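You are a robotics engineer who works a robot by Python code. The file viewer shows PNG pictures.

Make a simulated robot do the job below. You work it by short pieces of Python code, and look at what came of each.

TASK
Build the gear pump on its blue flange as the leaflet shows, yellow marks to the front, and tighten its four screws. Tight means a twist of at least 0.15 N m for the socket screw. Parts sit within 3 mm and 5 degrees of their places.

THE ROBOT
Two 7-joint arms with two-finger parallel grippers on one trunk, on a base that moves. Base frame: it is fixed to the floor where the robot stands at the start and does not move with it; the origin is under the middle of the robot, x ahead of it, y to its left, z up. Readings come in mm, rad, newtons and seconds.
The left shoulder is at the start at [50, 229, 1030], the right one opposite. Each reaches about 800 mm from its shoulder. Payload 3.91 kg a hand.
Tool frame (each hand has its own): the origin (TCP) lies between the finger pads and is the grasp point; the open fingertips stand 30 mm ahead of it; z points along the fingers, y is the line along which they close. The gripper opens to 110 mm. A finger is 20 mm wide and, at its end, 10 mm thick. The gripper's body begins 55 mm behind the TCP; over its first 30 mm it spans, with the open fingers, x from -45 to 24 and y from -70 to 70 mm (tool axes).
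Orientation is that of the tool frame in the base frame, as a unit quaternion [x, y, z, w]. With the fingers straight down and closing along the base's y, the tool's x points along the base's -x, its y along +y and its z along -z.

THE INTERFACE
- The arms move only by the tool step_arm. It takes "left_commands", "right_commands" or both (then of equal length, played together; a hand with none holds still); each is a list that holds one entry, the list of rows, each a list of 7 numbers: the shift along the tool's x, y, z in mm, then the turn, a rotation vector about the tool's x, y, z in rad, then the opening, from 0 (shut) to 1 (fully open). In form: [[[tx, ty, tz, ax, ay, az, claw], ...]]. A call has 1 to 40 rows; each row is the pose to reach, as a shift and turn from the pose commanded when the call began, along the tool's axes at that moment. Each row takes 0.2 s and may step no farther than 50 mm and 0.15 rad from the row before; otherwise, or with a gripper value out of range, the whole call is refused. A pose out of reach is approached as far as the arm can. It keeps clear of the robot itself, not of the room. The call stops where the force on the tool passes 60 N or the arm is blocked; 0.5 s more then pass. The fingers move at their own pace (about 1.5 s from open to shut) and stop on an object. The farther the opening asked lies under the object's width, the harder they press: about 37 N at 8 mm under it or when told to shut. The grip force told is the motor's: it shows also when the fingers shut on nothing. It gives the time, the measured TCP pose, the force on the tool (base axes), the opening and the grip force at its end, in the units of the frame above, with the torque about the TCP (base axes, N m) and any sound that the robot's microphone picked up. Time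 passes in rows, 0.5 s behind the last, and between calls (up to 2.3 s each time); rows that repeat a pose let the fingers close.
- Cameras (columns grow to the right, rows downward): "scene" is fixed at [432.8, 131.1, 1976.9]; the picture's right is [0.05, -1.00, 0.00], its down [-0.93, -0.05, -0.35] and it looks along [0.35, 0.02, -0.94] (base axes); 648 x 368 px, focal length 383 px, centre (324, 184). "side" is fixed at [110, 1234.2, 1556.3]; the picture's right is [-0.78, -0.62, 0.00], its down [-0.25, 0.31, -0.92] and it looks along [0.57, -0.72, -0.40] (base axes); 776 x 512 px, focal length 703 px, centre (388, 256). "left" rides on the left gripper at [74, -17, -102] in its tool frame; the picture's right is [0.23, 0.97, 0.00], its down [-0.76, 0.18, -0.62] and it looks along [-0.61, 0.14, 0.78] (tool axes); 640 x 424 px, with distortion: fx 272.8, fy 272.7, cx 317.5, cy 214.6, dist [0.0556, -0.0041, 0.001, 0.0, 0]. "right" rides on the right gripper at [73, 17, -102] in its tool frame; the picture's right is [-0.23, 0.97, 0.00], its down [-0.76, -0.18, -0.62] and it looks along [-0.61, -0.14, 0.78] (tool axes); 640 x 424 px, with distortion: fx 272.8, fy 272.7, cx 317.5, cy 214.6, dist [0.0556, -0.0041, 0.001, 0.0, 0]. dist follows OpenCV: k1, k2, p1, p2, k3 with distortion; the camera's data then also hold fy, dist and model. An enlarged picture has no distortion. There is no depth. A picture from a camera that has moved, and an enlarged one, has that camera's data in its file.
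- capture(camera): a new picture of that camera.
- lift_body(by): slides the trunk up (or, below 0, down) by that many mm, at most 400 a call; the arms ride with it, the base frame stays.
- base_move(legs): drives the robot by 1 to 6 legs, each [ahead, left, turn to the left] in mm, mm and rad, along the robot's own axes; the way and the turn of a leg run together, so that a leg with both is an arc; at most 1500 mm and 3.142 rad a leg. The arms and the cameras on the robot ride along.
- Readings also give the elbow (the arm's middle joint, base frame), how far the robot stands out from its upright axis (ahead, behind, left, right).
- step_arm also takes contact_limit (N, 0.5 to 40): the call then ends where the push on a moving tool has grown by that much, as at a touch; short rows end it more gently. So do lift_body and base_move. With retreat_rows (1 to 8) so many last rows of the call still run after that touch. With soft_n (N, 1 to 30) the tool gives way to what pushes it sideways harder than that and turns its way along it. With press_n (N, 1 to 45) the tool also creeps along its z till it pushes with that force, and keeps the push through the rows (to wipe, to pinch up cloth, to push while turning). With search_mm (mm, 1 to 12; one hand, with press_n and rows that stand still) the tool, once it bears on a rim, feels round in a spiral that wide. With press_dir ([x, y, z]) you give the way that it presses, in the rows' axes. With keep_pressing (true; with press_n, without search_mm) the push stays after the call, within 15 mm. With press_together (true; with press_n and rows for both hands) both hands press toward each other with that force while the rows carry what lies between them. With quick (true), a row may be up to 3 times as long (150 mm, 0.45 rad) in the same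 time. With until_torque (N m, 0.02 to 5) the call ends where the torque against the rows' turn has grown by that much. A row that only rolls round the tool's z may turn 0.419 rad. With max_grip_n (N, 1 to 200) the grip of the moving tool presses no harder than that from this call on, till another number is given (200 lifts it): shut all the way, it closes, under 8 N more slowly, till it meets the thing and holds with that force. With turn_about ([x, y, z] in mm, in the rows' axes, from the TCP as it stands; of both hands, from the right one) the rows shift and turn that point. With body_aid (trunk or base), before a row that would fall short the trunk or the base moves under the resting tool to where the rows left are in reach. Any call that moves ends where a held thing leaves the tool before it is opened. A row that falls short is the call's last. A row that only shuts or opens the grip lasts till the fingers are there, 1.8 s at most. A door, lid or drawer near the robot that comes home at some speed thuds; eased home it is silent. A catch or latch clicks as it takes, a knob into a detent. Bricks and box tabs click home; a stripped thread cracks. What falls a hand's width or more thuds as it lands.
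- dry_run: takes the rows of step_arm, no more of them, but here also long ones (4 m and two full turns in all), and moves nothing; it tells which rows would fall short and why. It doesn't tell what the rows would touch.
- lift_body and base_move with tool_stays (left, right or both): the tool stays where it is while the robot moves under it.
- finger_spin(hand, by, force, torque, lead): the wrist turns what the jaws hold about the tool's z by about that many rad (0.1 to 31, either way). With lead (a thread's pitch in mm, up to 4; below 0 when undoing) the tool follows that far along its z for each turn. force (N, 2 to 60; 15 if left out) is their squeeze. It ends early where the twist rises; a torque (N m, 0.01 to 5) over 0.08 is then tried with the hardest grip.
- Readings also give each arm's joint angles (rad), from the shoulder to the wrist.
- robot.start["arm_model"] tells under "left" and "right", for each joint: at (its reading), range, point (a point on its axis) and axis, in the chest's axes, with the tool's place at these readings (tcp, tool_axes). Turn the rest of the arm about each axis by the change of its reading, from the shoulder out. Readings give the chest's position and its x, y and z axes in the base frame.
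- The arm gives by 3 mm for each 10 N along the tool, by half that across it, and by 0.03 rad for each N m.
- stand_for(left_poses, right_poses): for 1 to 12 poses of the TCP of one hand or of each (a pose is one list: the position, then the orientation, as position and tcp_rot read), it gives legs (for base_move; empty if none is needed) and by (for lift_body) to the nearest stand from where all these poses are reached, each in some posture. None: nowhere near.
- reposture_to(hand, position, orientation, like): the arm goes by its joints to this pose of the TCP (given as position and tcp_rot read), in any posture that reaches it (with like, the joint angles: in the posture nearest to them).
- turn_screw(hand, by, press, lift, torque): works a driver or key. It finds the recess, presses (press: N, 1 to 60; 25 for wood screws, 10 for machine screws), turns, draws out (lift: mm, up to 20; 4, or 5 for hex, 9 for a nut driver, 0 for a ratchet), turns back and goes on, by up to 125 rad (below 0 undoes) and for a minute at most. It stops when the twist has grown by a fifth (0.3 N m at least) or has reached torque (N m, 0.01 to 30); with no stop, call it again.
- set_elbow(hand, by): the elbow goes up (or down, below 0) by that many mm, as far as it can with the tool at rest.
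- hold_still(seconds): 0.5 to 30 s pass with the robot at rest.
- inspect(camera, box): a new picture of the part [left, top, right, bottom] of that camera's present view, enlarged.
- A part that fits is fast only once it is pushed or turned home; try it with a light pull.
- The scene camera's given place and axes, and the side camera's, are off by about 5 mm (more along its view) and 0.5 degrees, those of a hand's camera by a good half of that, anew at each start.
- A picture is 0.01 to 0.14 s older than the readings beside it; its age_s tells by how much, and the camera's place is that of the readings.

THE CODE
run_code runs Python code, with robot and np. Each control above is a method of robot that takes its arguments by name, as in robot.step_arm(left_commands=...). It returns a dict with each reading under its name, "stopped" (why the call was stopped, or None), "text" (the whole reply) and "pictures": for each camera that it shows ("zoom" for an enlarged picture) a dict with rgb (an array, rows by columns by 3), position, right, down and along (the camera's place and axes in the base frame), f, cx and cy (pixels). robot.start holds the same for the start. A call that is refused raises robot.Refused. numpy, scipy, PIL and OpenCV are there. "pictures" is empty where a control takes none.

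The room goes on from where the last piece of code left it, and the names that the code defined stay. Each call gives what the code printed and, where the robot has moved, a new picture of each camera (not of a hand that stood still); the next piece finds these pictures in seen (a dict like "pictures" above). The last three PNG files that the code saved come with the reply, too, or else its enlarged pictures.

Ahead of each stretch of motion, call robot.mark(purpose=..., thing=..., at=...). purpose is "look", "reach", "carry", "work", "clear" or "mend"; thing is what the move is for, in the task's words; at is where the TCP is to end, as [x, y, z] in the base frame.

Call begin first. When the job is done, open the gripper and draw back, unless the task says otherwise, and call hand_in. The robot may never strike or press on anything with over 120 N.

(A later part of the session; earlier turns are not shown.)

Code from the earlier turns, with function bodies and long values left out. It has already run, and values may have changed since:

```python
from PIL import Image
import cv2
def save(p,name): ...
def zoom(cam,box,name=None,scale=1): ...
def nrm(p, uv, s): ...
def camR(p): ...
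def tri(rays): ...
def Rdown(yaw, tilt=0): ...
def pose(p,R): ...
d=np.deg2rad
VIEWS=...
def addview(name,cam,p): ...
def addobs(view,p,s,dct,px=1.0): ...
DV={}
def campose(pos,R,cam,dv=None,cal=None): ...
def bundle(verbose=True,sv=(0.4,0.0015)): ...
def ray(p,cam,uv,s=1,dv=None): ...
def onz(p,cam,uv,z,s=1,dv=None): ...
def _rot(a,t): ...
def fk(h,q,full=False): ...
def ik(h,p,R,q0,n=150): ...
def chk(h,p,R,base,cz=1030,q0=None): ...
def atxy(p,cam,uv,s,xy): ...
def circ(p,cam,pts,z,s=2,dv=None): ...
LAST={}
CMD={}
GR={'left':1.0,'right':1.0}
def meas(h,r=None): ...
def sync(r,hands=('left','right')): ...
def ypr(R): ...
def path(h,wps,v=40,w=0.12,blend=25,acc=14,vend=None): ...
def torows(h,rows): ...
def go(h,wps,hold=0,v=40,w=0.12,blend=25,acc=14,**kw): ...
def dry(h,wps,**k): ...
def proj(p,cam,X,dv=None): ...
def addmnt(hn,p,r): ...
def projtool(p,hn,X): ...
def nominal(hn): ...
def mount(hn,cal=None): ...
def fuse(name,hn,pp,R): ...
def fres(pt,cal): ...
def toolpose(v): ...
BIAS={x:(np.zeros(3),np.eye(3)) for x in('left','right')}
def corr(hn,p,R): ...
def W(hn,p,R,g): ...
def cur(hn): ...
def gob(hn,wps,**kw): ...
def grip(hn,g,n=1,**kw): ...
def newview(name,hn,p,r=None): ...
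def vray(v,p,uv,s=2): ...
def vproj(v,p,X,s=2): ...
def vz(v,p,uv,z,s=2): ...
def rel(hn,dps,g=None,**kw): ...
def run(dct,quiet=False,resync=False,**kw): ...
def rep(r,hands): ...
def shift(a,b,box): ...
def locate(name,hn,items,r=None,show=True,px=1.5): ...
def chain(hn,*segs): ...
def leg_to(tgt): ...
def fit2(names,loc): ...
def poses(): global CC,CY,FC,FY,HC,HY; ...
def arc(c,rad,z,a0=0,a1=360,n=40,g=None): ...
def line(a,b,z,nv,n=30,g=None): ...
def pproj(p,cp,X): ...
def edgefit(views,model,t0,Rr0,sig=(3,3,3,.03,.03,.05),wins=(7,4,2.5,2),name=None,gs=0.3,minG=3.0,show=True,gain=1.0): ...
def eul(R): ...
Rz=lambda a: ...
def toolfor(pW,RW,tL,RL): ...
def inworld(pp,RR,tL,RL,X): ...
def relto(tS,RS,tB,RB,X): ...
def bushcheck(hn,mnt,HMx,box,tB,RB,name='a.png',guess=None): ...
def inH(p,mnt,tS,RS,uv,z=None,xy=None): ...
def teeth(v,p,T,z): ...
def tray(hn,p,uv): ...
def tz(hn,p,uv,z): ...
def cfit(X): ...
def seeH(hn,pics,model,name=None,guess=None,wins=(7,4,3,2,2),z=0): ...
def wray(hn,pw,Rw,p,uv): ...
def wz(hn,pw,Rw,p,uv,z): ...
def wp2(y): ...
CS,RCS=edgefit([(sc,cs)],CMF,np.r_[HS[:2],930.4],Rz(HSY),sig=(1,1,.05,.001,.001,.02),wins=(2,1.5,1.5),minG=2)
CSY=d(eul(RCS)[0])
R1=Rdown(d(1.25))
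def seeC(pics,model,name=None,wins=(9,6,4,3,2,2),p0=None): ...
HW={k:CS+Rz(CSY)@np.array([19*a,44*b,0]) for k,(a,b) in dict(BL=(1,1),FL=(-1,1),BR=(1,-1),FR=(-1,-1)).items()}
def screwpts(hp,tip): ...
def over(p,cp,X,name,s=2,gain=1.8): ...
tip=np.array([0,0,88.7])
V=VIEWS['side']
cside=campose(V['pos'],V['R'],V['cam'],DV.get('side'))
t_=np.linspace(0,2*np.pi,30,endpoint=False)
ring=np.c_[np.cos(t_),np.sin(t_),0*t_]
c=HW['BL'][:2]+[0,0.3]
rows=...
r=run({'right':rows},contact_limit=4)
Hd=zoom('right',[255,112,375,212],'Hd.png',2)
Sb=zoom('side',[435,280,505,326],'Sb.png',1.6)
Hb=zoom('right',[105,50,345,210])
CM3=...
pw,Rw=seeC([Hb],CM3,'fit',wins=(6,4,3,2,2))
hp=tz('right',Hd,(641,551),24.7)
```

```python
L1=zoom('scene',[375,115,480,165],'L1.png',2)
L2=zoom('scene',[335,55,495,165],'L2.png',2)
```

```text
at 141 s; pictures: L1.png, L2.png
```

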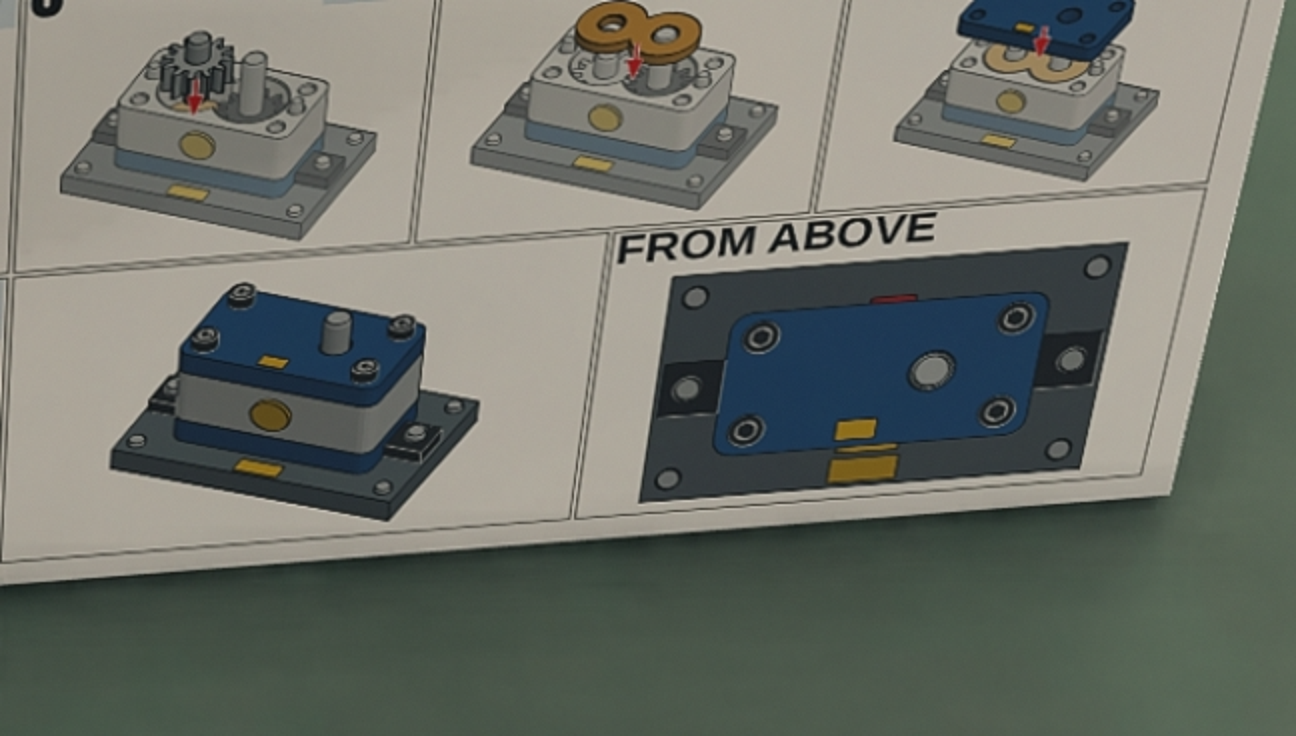

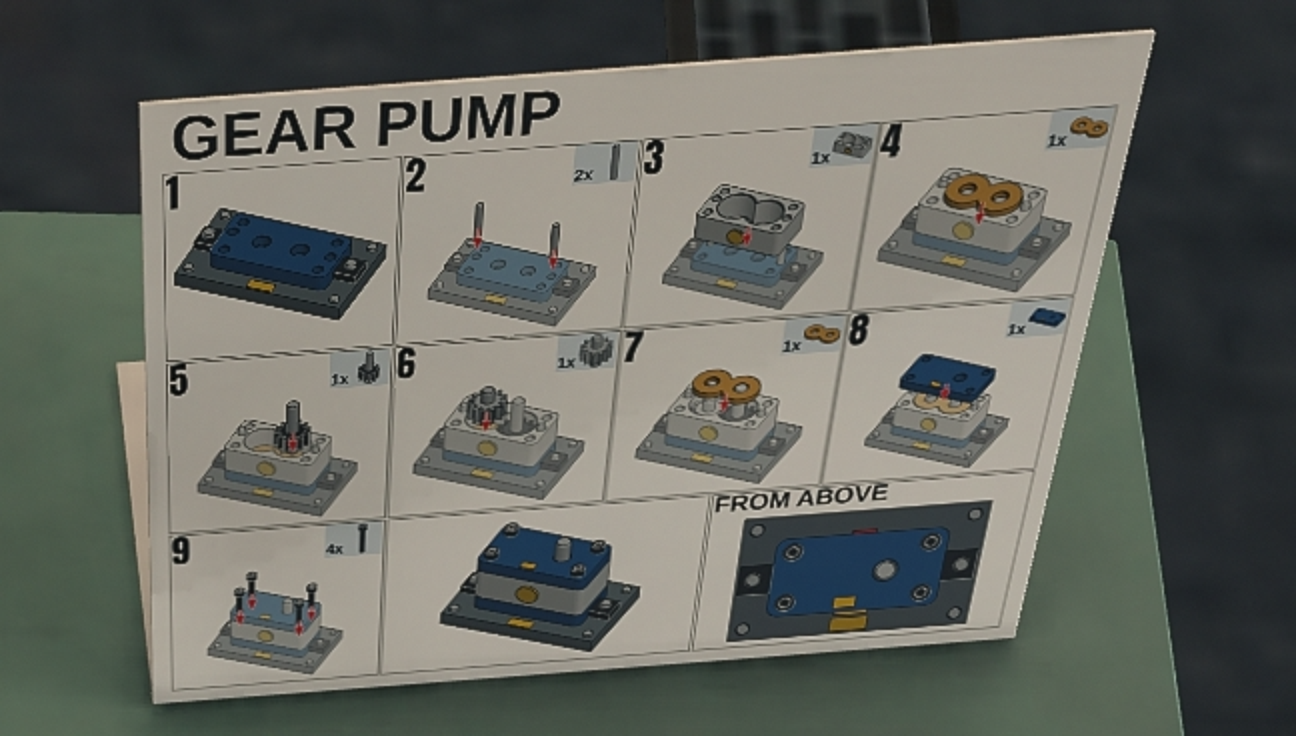

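```python
robot.mark(purpose='work',thing='first screw',at=[742.3,228.3,962.5])
r=robot.finger_spin(hand='right',by=31,lead=1.25,torque=0.25)
LAST['r']=r
print(r['text'])
Hd=zoom('right',[255,112,375,212],'Hd.png',2)
Sb=zoom('side',[435,280,505,326],'Sb.png',1.6)
```

```text
t: 205.3
left_position: [816.8, 367.5, 1108.5]
left_tcp_rot: [0.765, -0.645, 0.003, 0.001]
left_wrist_force: [-0.5, 0.6, -0.5]
left_mean force: [-0.02, 0.04, 0.01]
left_ft_torque: [-0.01, -0.01, -0.02]
left_gripper_width: 86.8
left_finger_force: 0.0
left_joint angles: [2.346, 0.766, -1.913, 1.347, -1.08, 1.895, -0.82]
left_elbow: [573.7, 507.0, 1194.3]
right_position: [741.8, 228.7, 966.0]
right_tcp_rot: [0.942, -0.336, 0.0, -0.007]
right_wrist_force: [0.6, 0.1, -0.5]
right_mean force: [0.3, -0.05, -0.04]
right_ft_torque: [-0.01, 0.0, 0.01]
right_gripper_width: 19.6
right_finger_force: 0.1
right_joint angles: [1.988, -0.227, -1.667, 1.182, -1.122, 1.541, 2.058]
right_elbow: [668.3, -63.6, 1151.8]
trunk travel left (down, up): [-253.0, 250.0]
robot x, y, heading: [341.8, 80.1, -0.014]
stands out: [530.0, 295.0, 499.0, 295.0]
chest position: [343.8, 78.4, 1032.3]
chest axes: [[0.9999, -0.0122, 0.0], [0.0122, 0.9999, 0.0], [0.0, 0.0, 1.0]]
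stops so far: 2
fingers rolled: 22.689
strokes: 9
at 205 s; pictures: scene, right, side, Hd.png, Sb.png
```

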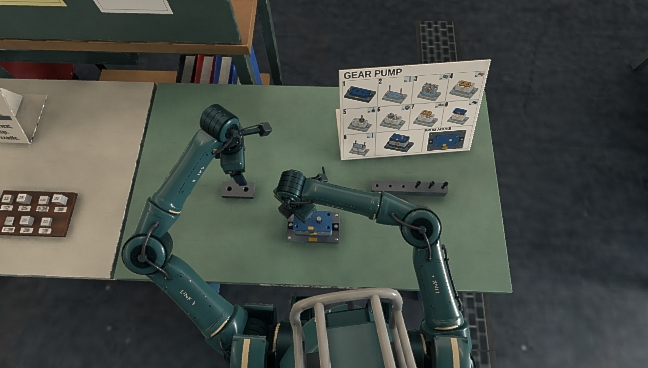

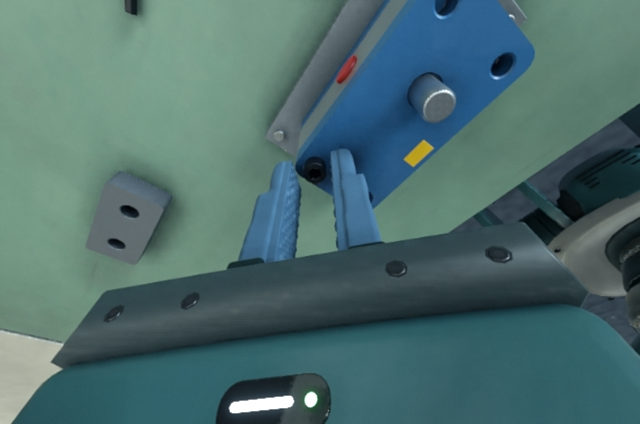

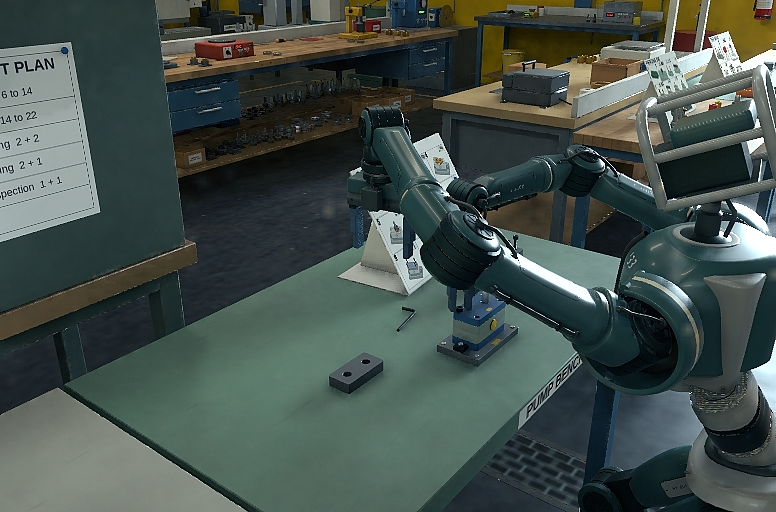

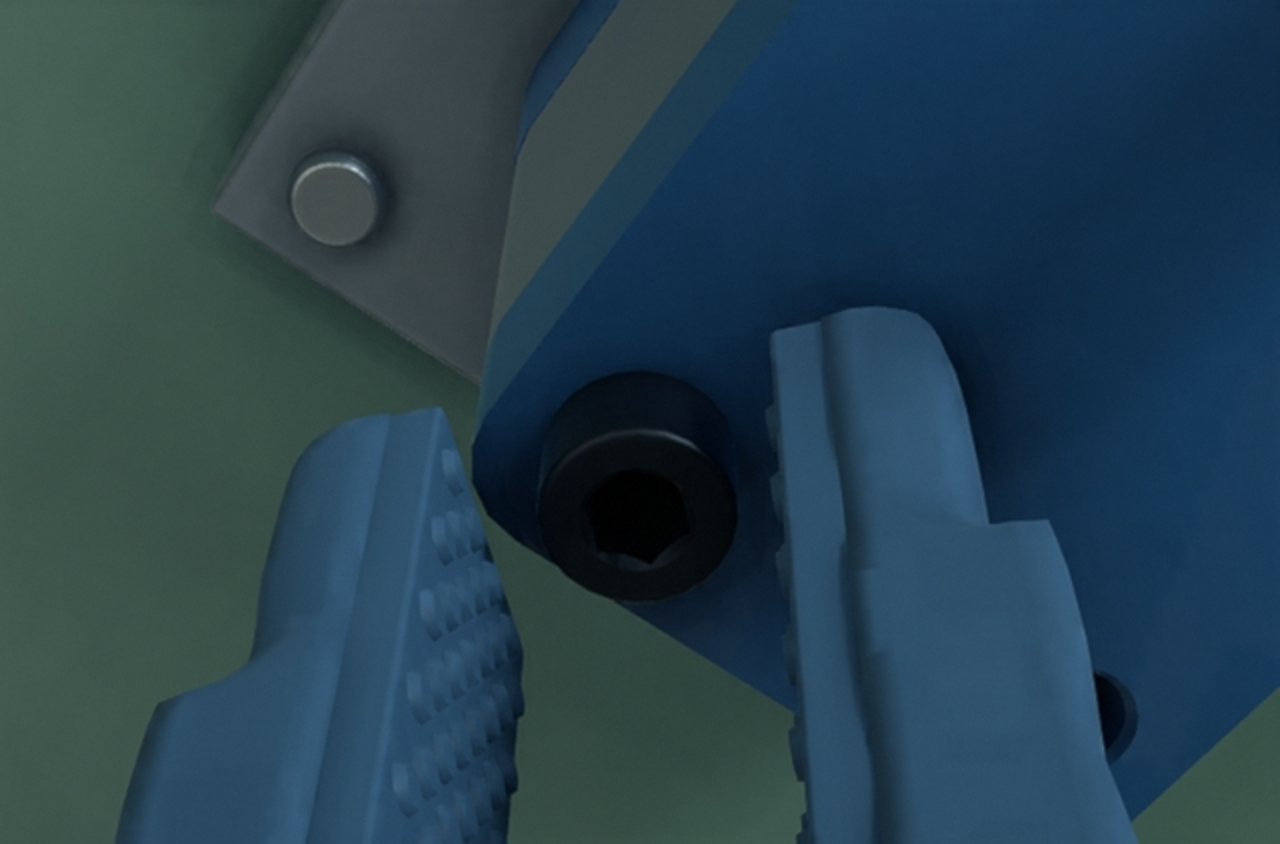

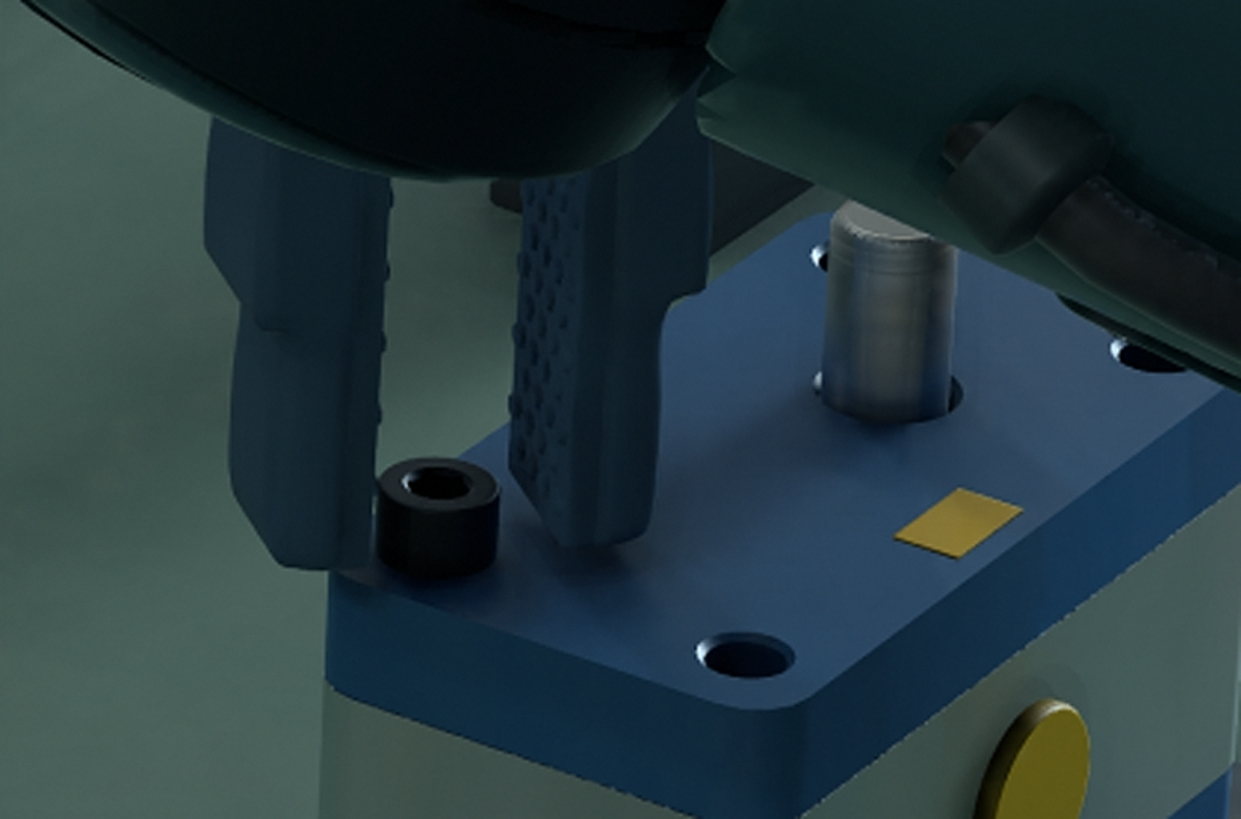

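```python
print(r['stopped'],[k for k in r.keys()])
sync(r,('right',)); BIAS['right']=(np.zeros(3),np.eye(3)); GR['right']=19.6/110
Hb=zoom('right',[280,0,560,200])
CM4=line((-29,-44),(-29,15),0,(-1,0),40,'w')+line((29,-20),(29,44),0,(1,0),40,'w')+line((-20,-55),(0,-55),0,(0,-1),15,'l')+line((0,55),(18,55),0,(0,1),10,'l')
for c_ in [(-19,-44)]: CM4+=arc(c_,5.16,0,0,360,28,'h')
pw,Rw=seeC([Hb],CM4,'fit',wins=(6,4,3,2,2))
for z in (25,26,27): print(z,tz('right',Hd,(637,515),z),pw+Rw@tz('right',Hd,(637,515),z))
over(Sb,cside,np.r_[HW['BL']+[0,0,.5]+6.5*ring,HW['BL']+[0,0,8.5]+6.5*ring,HW['FL']+[0,0,.5]+5.2*ring],'o2.png',1.6,2.5)
```

```text
None ['stopped', 'text', 't', 'left_position', 'left_tcp_rot', 'left_wrist_force', 'left_mean force', 'left_ft_torque', 'left_gripper_width', 'left_finger_force', 'left_joint angles', 'left_elbow', 'right_position', 'right_tcp_rot', 'right_wrist_force', 'right_mean force', 'right_ft_torque', 'right_gripper_width', 'right_finger_force', 'right_joint angles', 'right_elbow', 'trunk travel left (down, up)', 'robot x, y, heading', 'stands out', 'chest position', 'chest axes', 'stops so far', 'fingers rolled', 'strokes', 'pictures']
edges 129 median px 0.02 inl 0.98 {'h': -0.01, 'l': 0.0, 'w': -0.03}
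tool by cover [741.62 228.88 965.66] [140.71  -0.36  -0.81] reading [741.8 228.7 966. ]
25 [ 2.037  0.371 25.   ] [743.057 227.679 940.647]
26 [ 1.485  0.224 26.   ] [742.727 228.157 939.653]
27 [ 0.933  0.077 27.   ] [742.397 228.635 938.659]
at 205 s; pictures: fit0.png, o2.png
```

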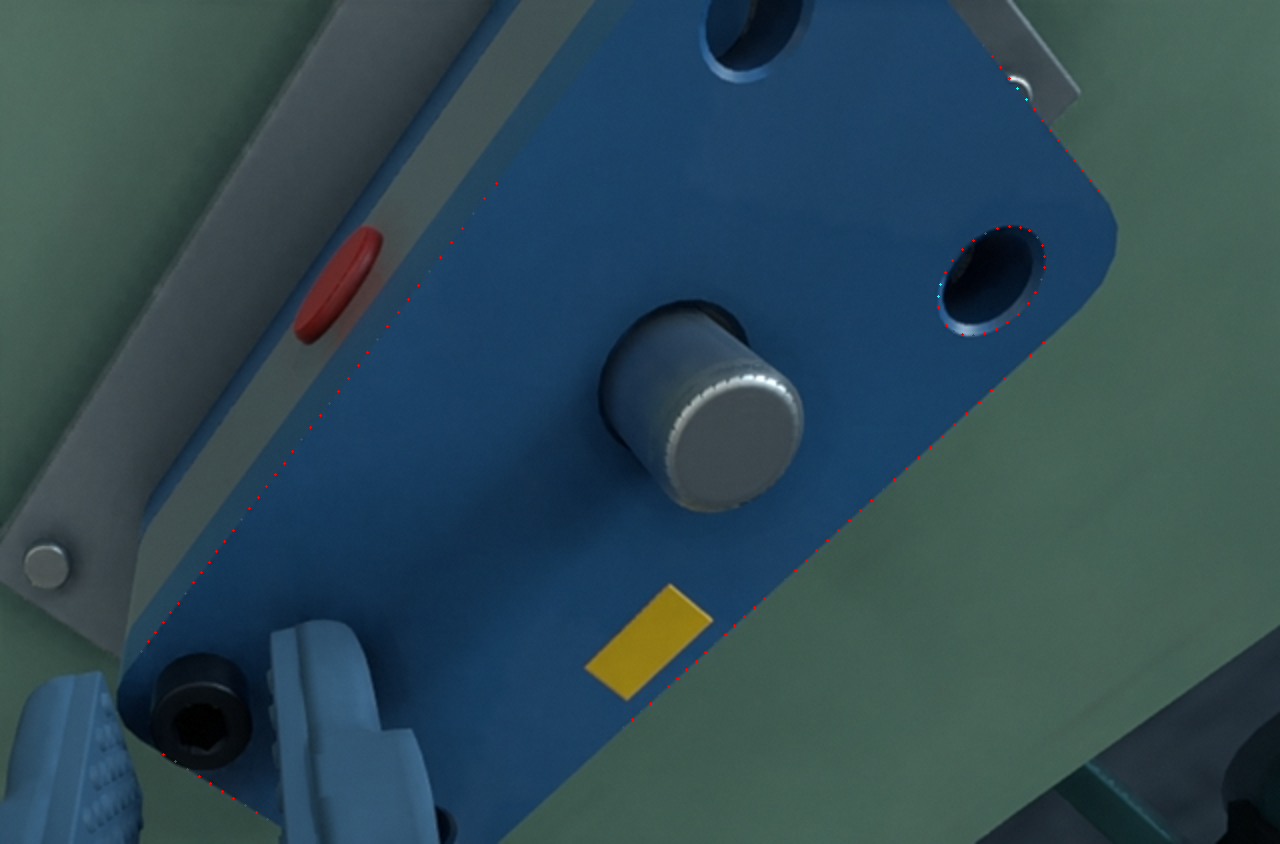

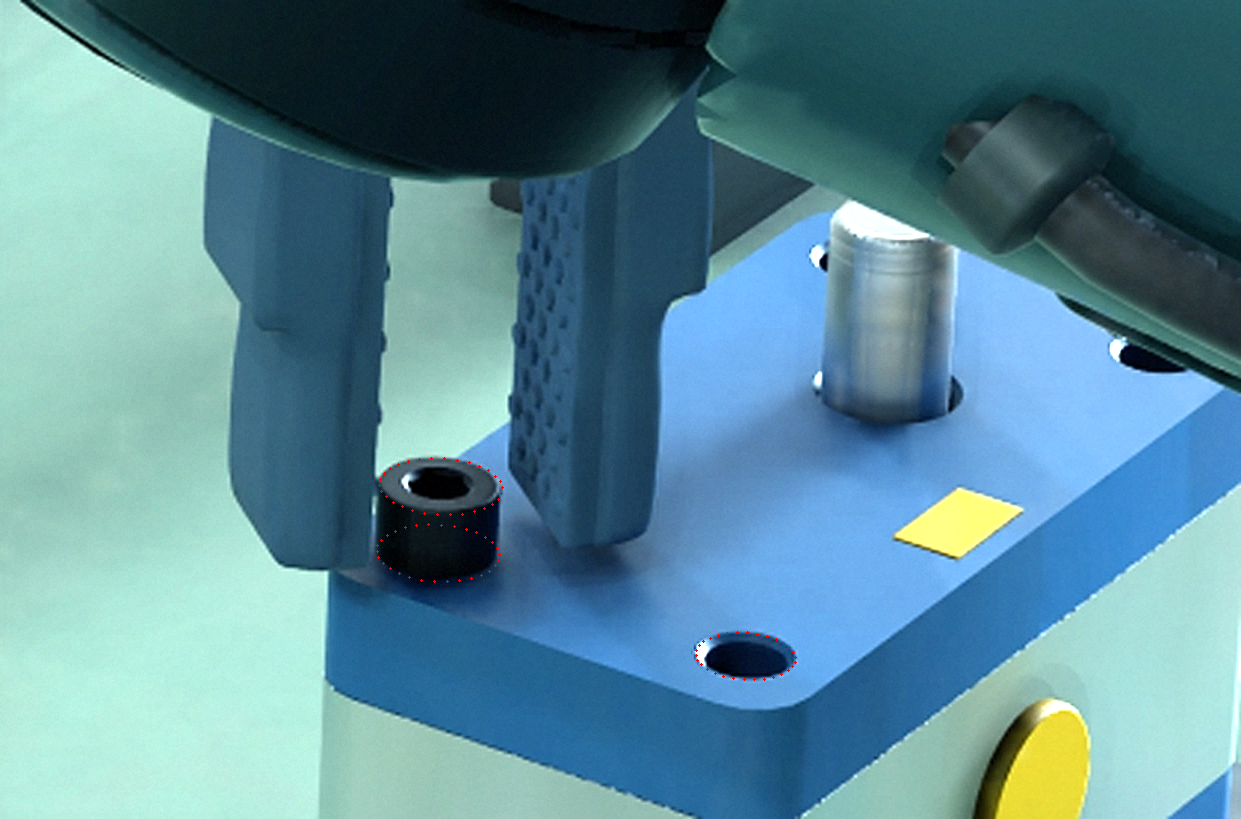

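```python
def backstroke(p,ang,g):
    """shift/straighten to world p in the first rows, then roll back by ang (rad, anticlockwise from above)"""
    y0=d(ypr(cur('right')[1])[0]);pA,RA=cur('right');rows=[]
    R_1=Rdown(y0+0.12);R_2=Rdown(y0+0.26)
    rows=[W('right',(pA+p)/2,R_1,g),W('right',p,R_2,g)]
    n=int(np.ceil((ang-0.26)/0.36))
    rows+=[W('right',p,Rdown(y0+0.26+(ang-0.26)*(i+1)/n),g) for i in range(n)]
    return rows
corr('right',pw,Rw)
BIAS['right']=(BIAS['right'][0],np.eye(3))
rows=backstroke(np.r_[HW['BL'][:2],963.1],2.3,0.19)
print(np.round(torows('right',rows),3))
r=run({'right':rows})
Hd=zoom('right',[255,112,375,212],'Hd.png',2)
Sb=zoom('side',[435,280,505,326],'Sb.png',1.6)
```

```text
[[ 0.52   0.028  1.278 -0.013  0.004 -0.12   0.19 ]
 [ 1.04   0.057  2.557 -0.014  0.003 -0.26   0.19 ]
 [ 1.04   0.057  2.557 -0.014  0.001 -0.6    0.19 ]
 [ 1.04   0.057  2.557 -0.014 -0.002 -0.94   0.19 ]
 [ 1.04   0.057  2.557 -0.014 -0.004 -1.28   0.19 ]
 [ 1.04   0.057  2.557 -0.014 -0.007 -1.62   0.19 ]
 [ 1.04   0.057  2.557 -0.013 -0.01  -1.96   0.19 ]
 [ 1.04   0.057  2.557 -0.012 -0.013 -2.3    0.19 ]]
t=207.4 right p=[742.2 229.7 963.2] ypr=[-87.57  -0.08  -0.24] dev=[-0.2  1.5  0.1] F=[0.4, 0.4, 0.5] T=[-0.03, 0.0, 0.0] w=21.0 g=0.1 q=[ 1.85 -0.23 -1.5   1.17 -1.32  1.68 -0.2 ] cz=1032.3
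    ['stops so far: 2']
at 207 s; pictures: scene, right, side, Hd.png, Sb.png
```

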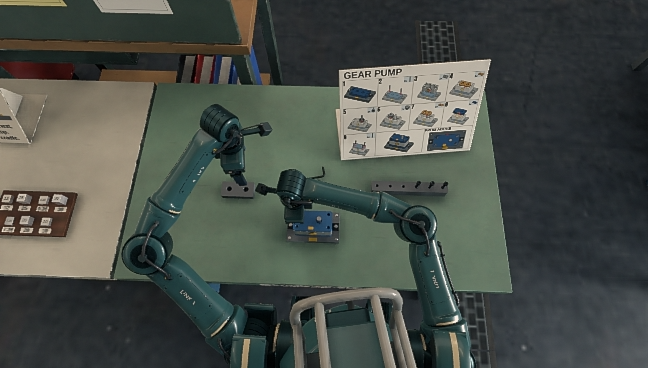

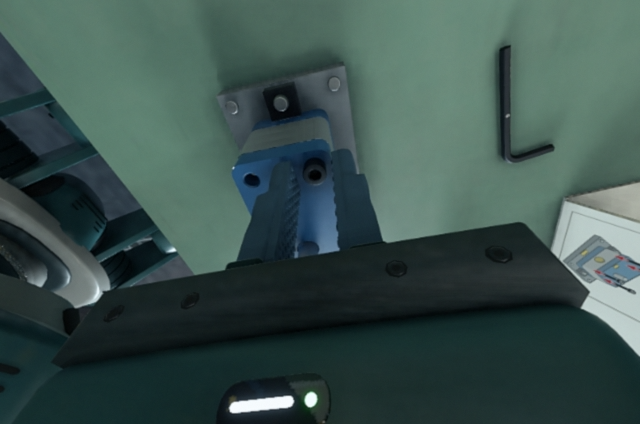

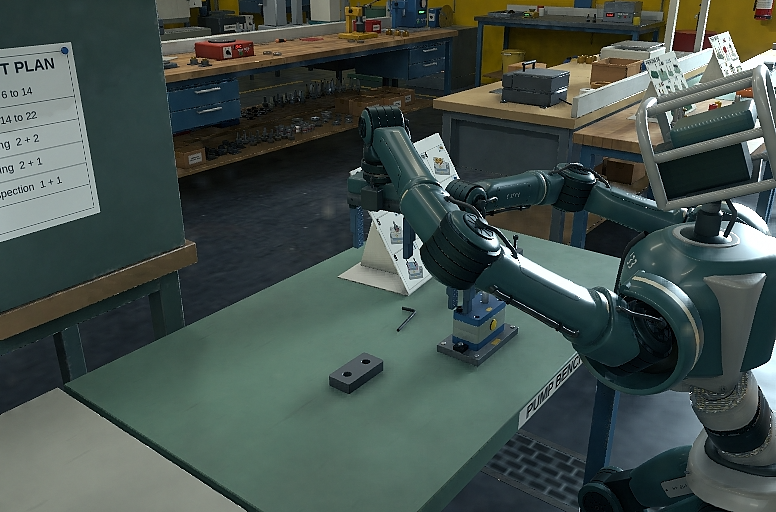

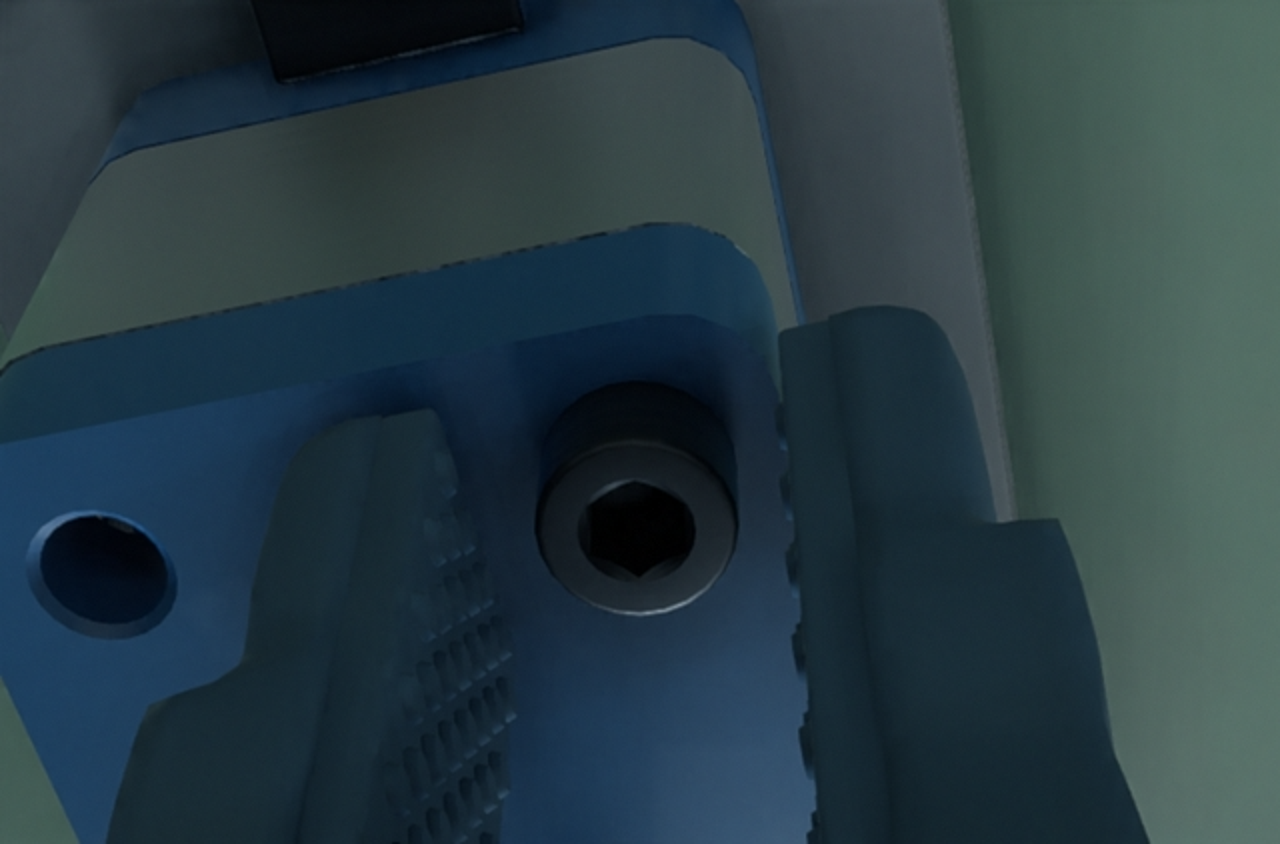

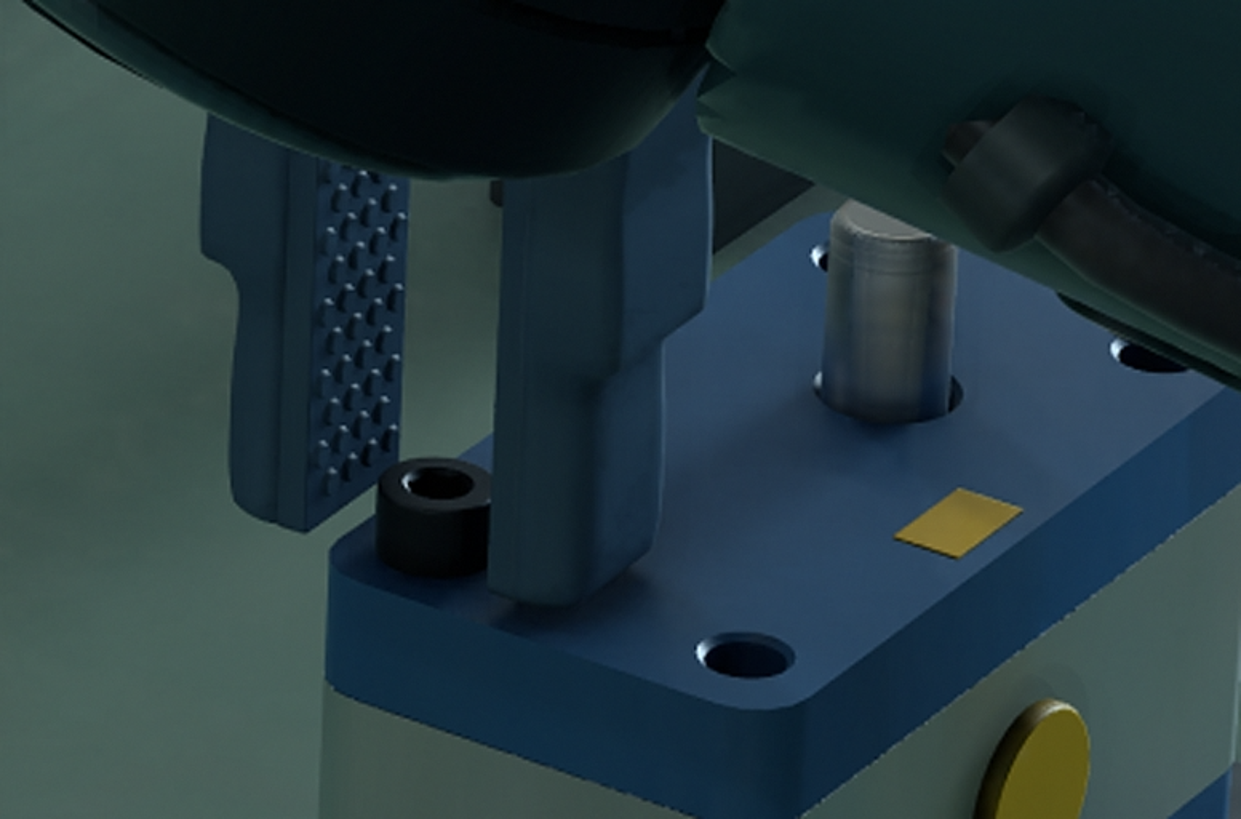

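```python
print(tz('right',Hd,(637,527),24.7))
r=robot.finger_spin(hand='right',by=8,lead=1.25,torque=0.25)
LAST['r']=r
def rtext(r): print('\n'.join(l for l in r['text'].split('\n') if not l.startswith(('left_','trunk travel','robot x','stands out','chest '))))
rtext(r)
Hd=zoom('right',[255,112,375,212],'Hd.png',2)
Sb=zoom('side',[435,280,505,326],'Sb.png',1.6)
```

```text
[ 1.36   0.207 24.7  ]
t: 229.3
right_position: [742.7, 227.3, 962.4]
right_tcp_rot: [0.851, -0.526, -0.001, 0.0]
right_wrist_force: [0.4, 0.3, -0.2]
right_mean force: [-0.22, -0.14, 0.07]
right_ft_torque: [-0.01, 0.03, -0.01]
right_gripper_width: 20.4
right_finger_force: 0.1
right_joint angles: [2.007, -0.241, -1.702, 1.164, -1.087, 1.534, 2.464]
right_elbow: [660.1, -62.9, 1154.6]
stops so far: 2
fingers rolled: 2.269
strokes: 4
stopped: it turns too hard, or the strokes slip, at about 0.16 N m
at 229 s; pictures: scene, right, side, Hd.png, Sb.png
```

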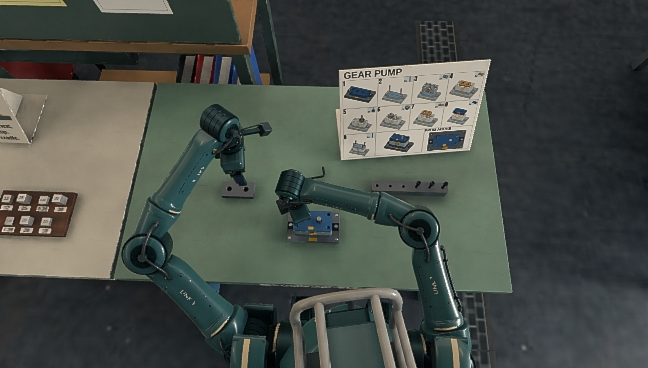

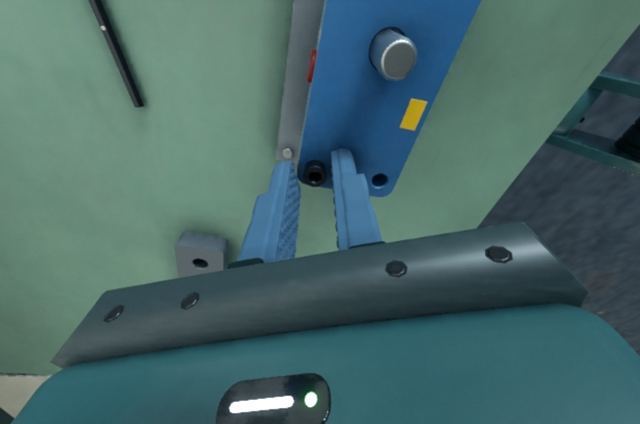

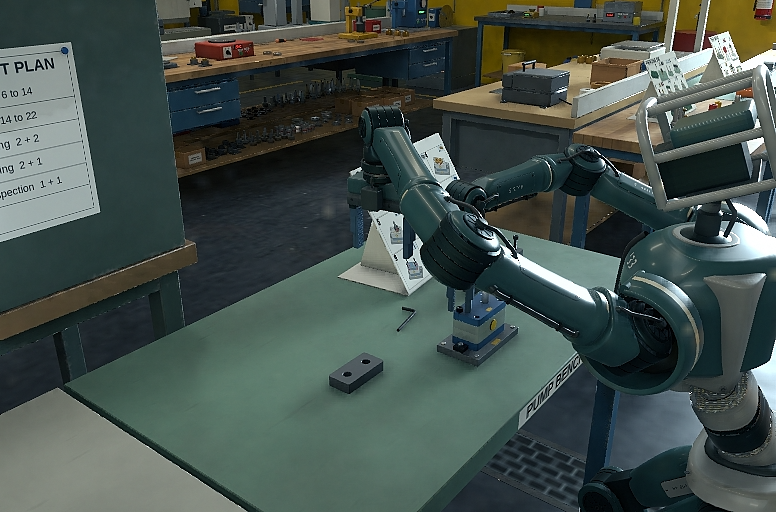

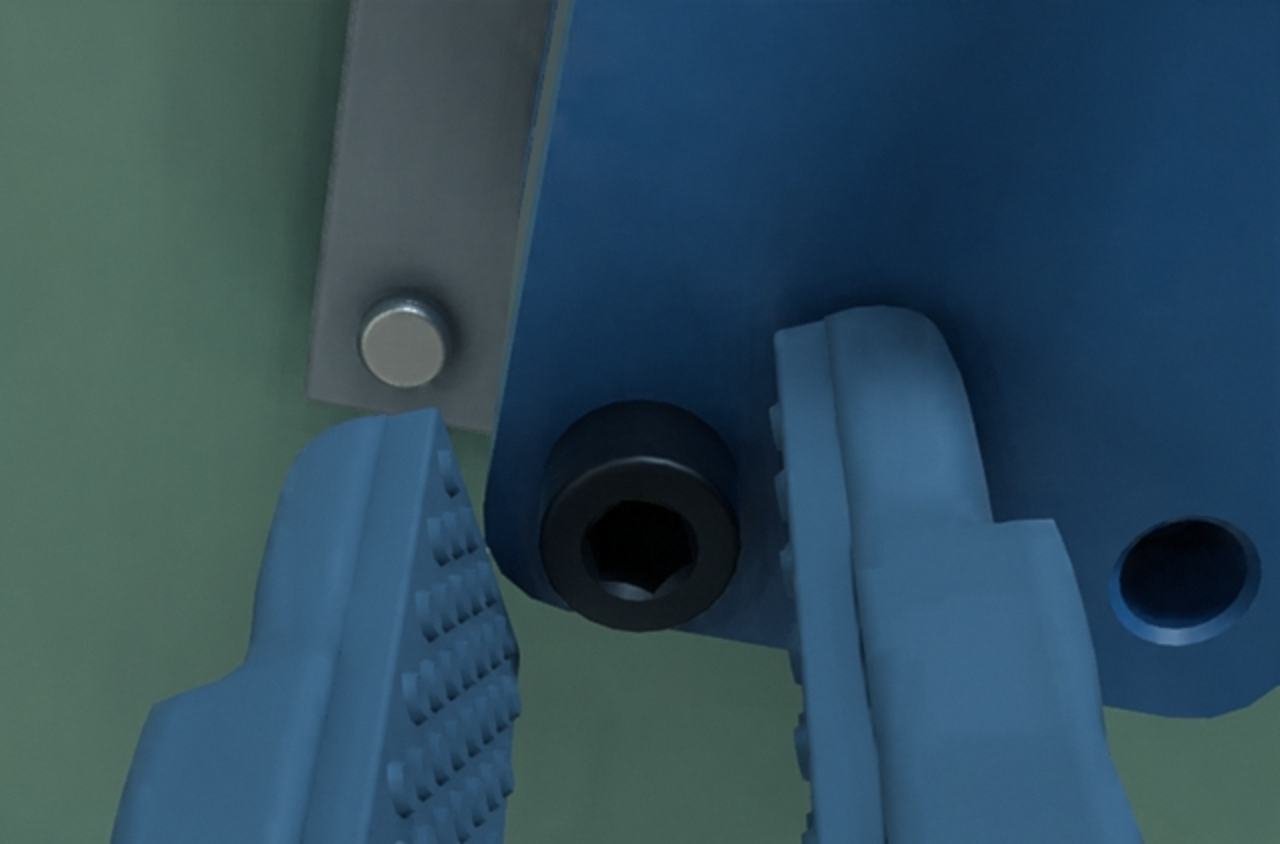

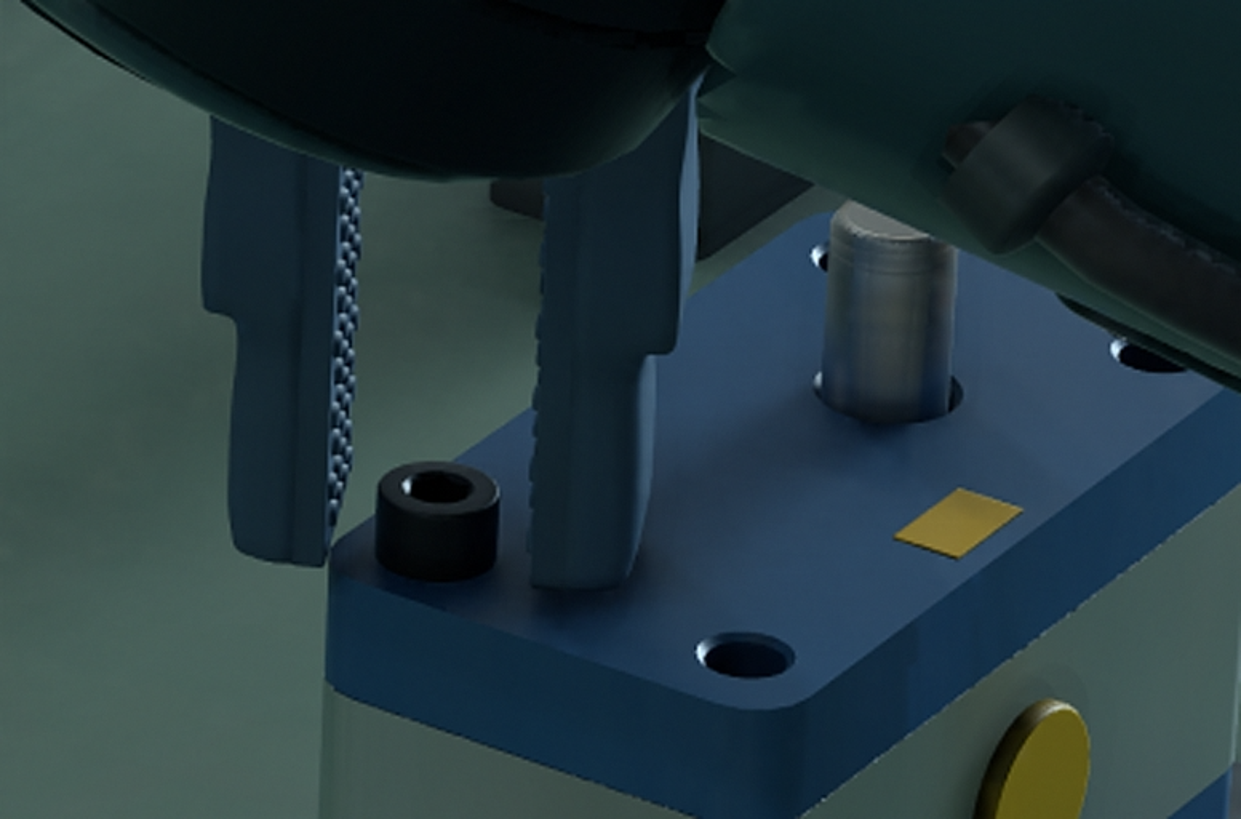

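```python
print([ (j['at'],j['range']) for j in robot.start['arm_model']['right']['joints']] if 'joints' in robot.start['arm_model']['right'] else robot.start['arm_model']['right'])
sync(r,('right',)); BIAS['right']=(np.zeros(3),np.eye(3)); GR['right']=20.4/110
print(tz('right',Hd,(640,545),24.0))
def roll(a,step,g,**kw):
    n=int(np.ceil(abs(a)/step));r=robot.step_arm(right_commands=[[[0,0,0,0,0,a*(i+1)/n,g] for i in range(n)]],**kw);LAST['r']=r;return r
def brief(r): print(r['t'],r['right_position'],'yaw',ypr(meas('right',r)[1]).round(1),'F',r['right_wrist_force'],'T',r['right_ft_torque'],'w',r['right_gripper_width'],r['right_finger_force'],'q7',r['right_joint angles'][6],r['stopped'])
r=roll(-1.6,0.4,0.19);brief(r)
r=robot.step_arm(right_commands=[[[0,0,0,0,0,0,0.0]]]);brief(r)
r=roll(0.4,0.04,0.0,until_torque=0.25);brief(r)
for i in range(3):
    r=robot.hold_still(seconds=0.5);brief(r)
LAST['r']=r
Sb=zoom('side',[435,280,505,326],'Sb.png',1.6)
Hd=zoom('right',[255,112,375,212],'Hd.png',2)
```

```text
{'at': [2.1026, 0.65939, -1.55823, 1.27269, -1.24512, 2.00992, -2.45079], 'range': [[-1.15192, 2.96706], [-0.40143, 2.56563], [-2.56563, 2.56563], [0.03491, 2.51327], [-2.86234, 2.86234], [-2.00713, 2.00713], [-3.00197, 3.00197]], 'point': [[50.0, -164.6, 0.0], [50.0, -229.0, 0.0], [113.4, -286.0, 37.3], [271.6, -403.1, 130.7], [348.6, -364.2, 177.3], [491.2, -246.8, 264.0], [491.1, -246.8, 209.0]], 'axis': [[0.0, -1.0, 0.0], [0.5071, 0.0, -0.8619], [0.6812, -0.6126, 0.4008], [-0.5137, -0.01, 0.8579], [0.6986, 0.5755, 0.4251], [-0.6362, 0.7716, 0.0009], [-0.0007, 0.0007, -1.0]], 'slides': [False, False, False, False, False, False, False], 'tcp': [491.0, -246.7, 74.0], 'tool_axes': [[-1.0, 0.0012, 0.0007], [0.0012, 1.0, 0.0007], [-0.0007, 0.0007, -1.0]], 'A': array([[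 0.   , -1.   ,  0.   ],
       [ 0.507,  0.   , -0.862],
       [ 0.681, -0.613,  0.401],
       [-0.514, -0.01 ,  0.858],
       [ 0.699,  0.576,  0.425],
       [-0.636,  0.772,  0.001],
       [-0.001,  0.001, -1.   ]]), 'P': array([[  50. , -164.6,    0. ],
       [  50. , -229. ,    0. ],
       [ 113.4, -286. ,   37.3],
       [ 271.6, -403.1,  130.7],
       [ 348.6, -364.2,  177.3],
       [ 491.2, -246.8,  264. ],
       [ 491.1, -246.8,  209. ]]), 'rg': array([[-1.152,  2.967],
       [-0.401,  2.566],
       [-2.566,  2.566],
       [ 0.035,  2.513],
       [-2.862,  2.862],
       [-2.007,  2.007],
       [-3.002,  3.002]])}
[ 0.437  0.184 24.   ]
230.5 [742.6, 227.2, 962.6] yaw [-151.8   -0.1    0.2] F [-0.1, 1.2, 0.0] T [0.0, 0.0, 0.01] w 20.4 0.0 q7 0.906 None
231.1 [742.3, 227.5, 962.5] yaw [-151.6   -0.1    0.1] F [-0.3, 1.4, 0.1] T [0.07, -0.02, 0.03] w 12.0 37.0 q7 0.904 None
234.0 [741.7, 229.7, 963.5] yaw [-174.6   -0.6    0.1] F [-2.8, 2.4, -0.5] T [0.02, 0.02, 0.13] w 11.5 37.6 q7 1.295 None
234.5 [741.7, 229.7, 963.5] yaw [-174.6   -0.6    0.1] F [-1.9, 4.1, -0.2] T [0.0, 0.03, 0.04] w 11.5 36.5 q7 1.297 None
235.0 [741.7, 229.7, 963.5] yaw [-174.7   -0.5   -0. ] F [-1.2, 2.1, 0.9] T [0.08, 0.03, 0.02] w 11.5 37.2 q7 1.297 None
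235.5 [741.7, 229.7, 963.5] yaw [-174.7   -0.5   -0. ] F [-2.8, 3.1, -0.1] T [0.06, 0.03, 0.09] w 11.5 37.0 q7 1.297 None
at 235 s; pictures: scene, right, side, Sb.png, Hd.png
```

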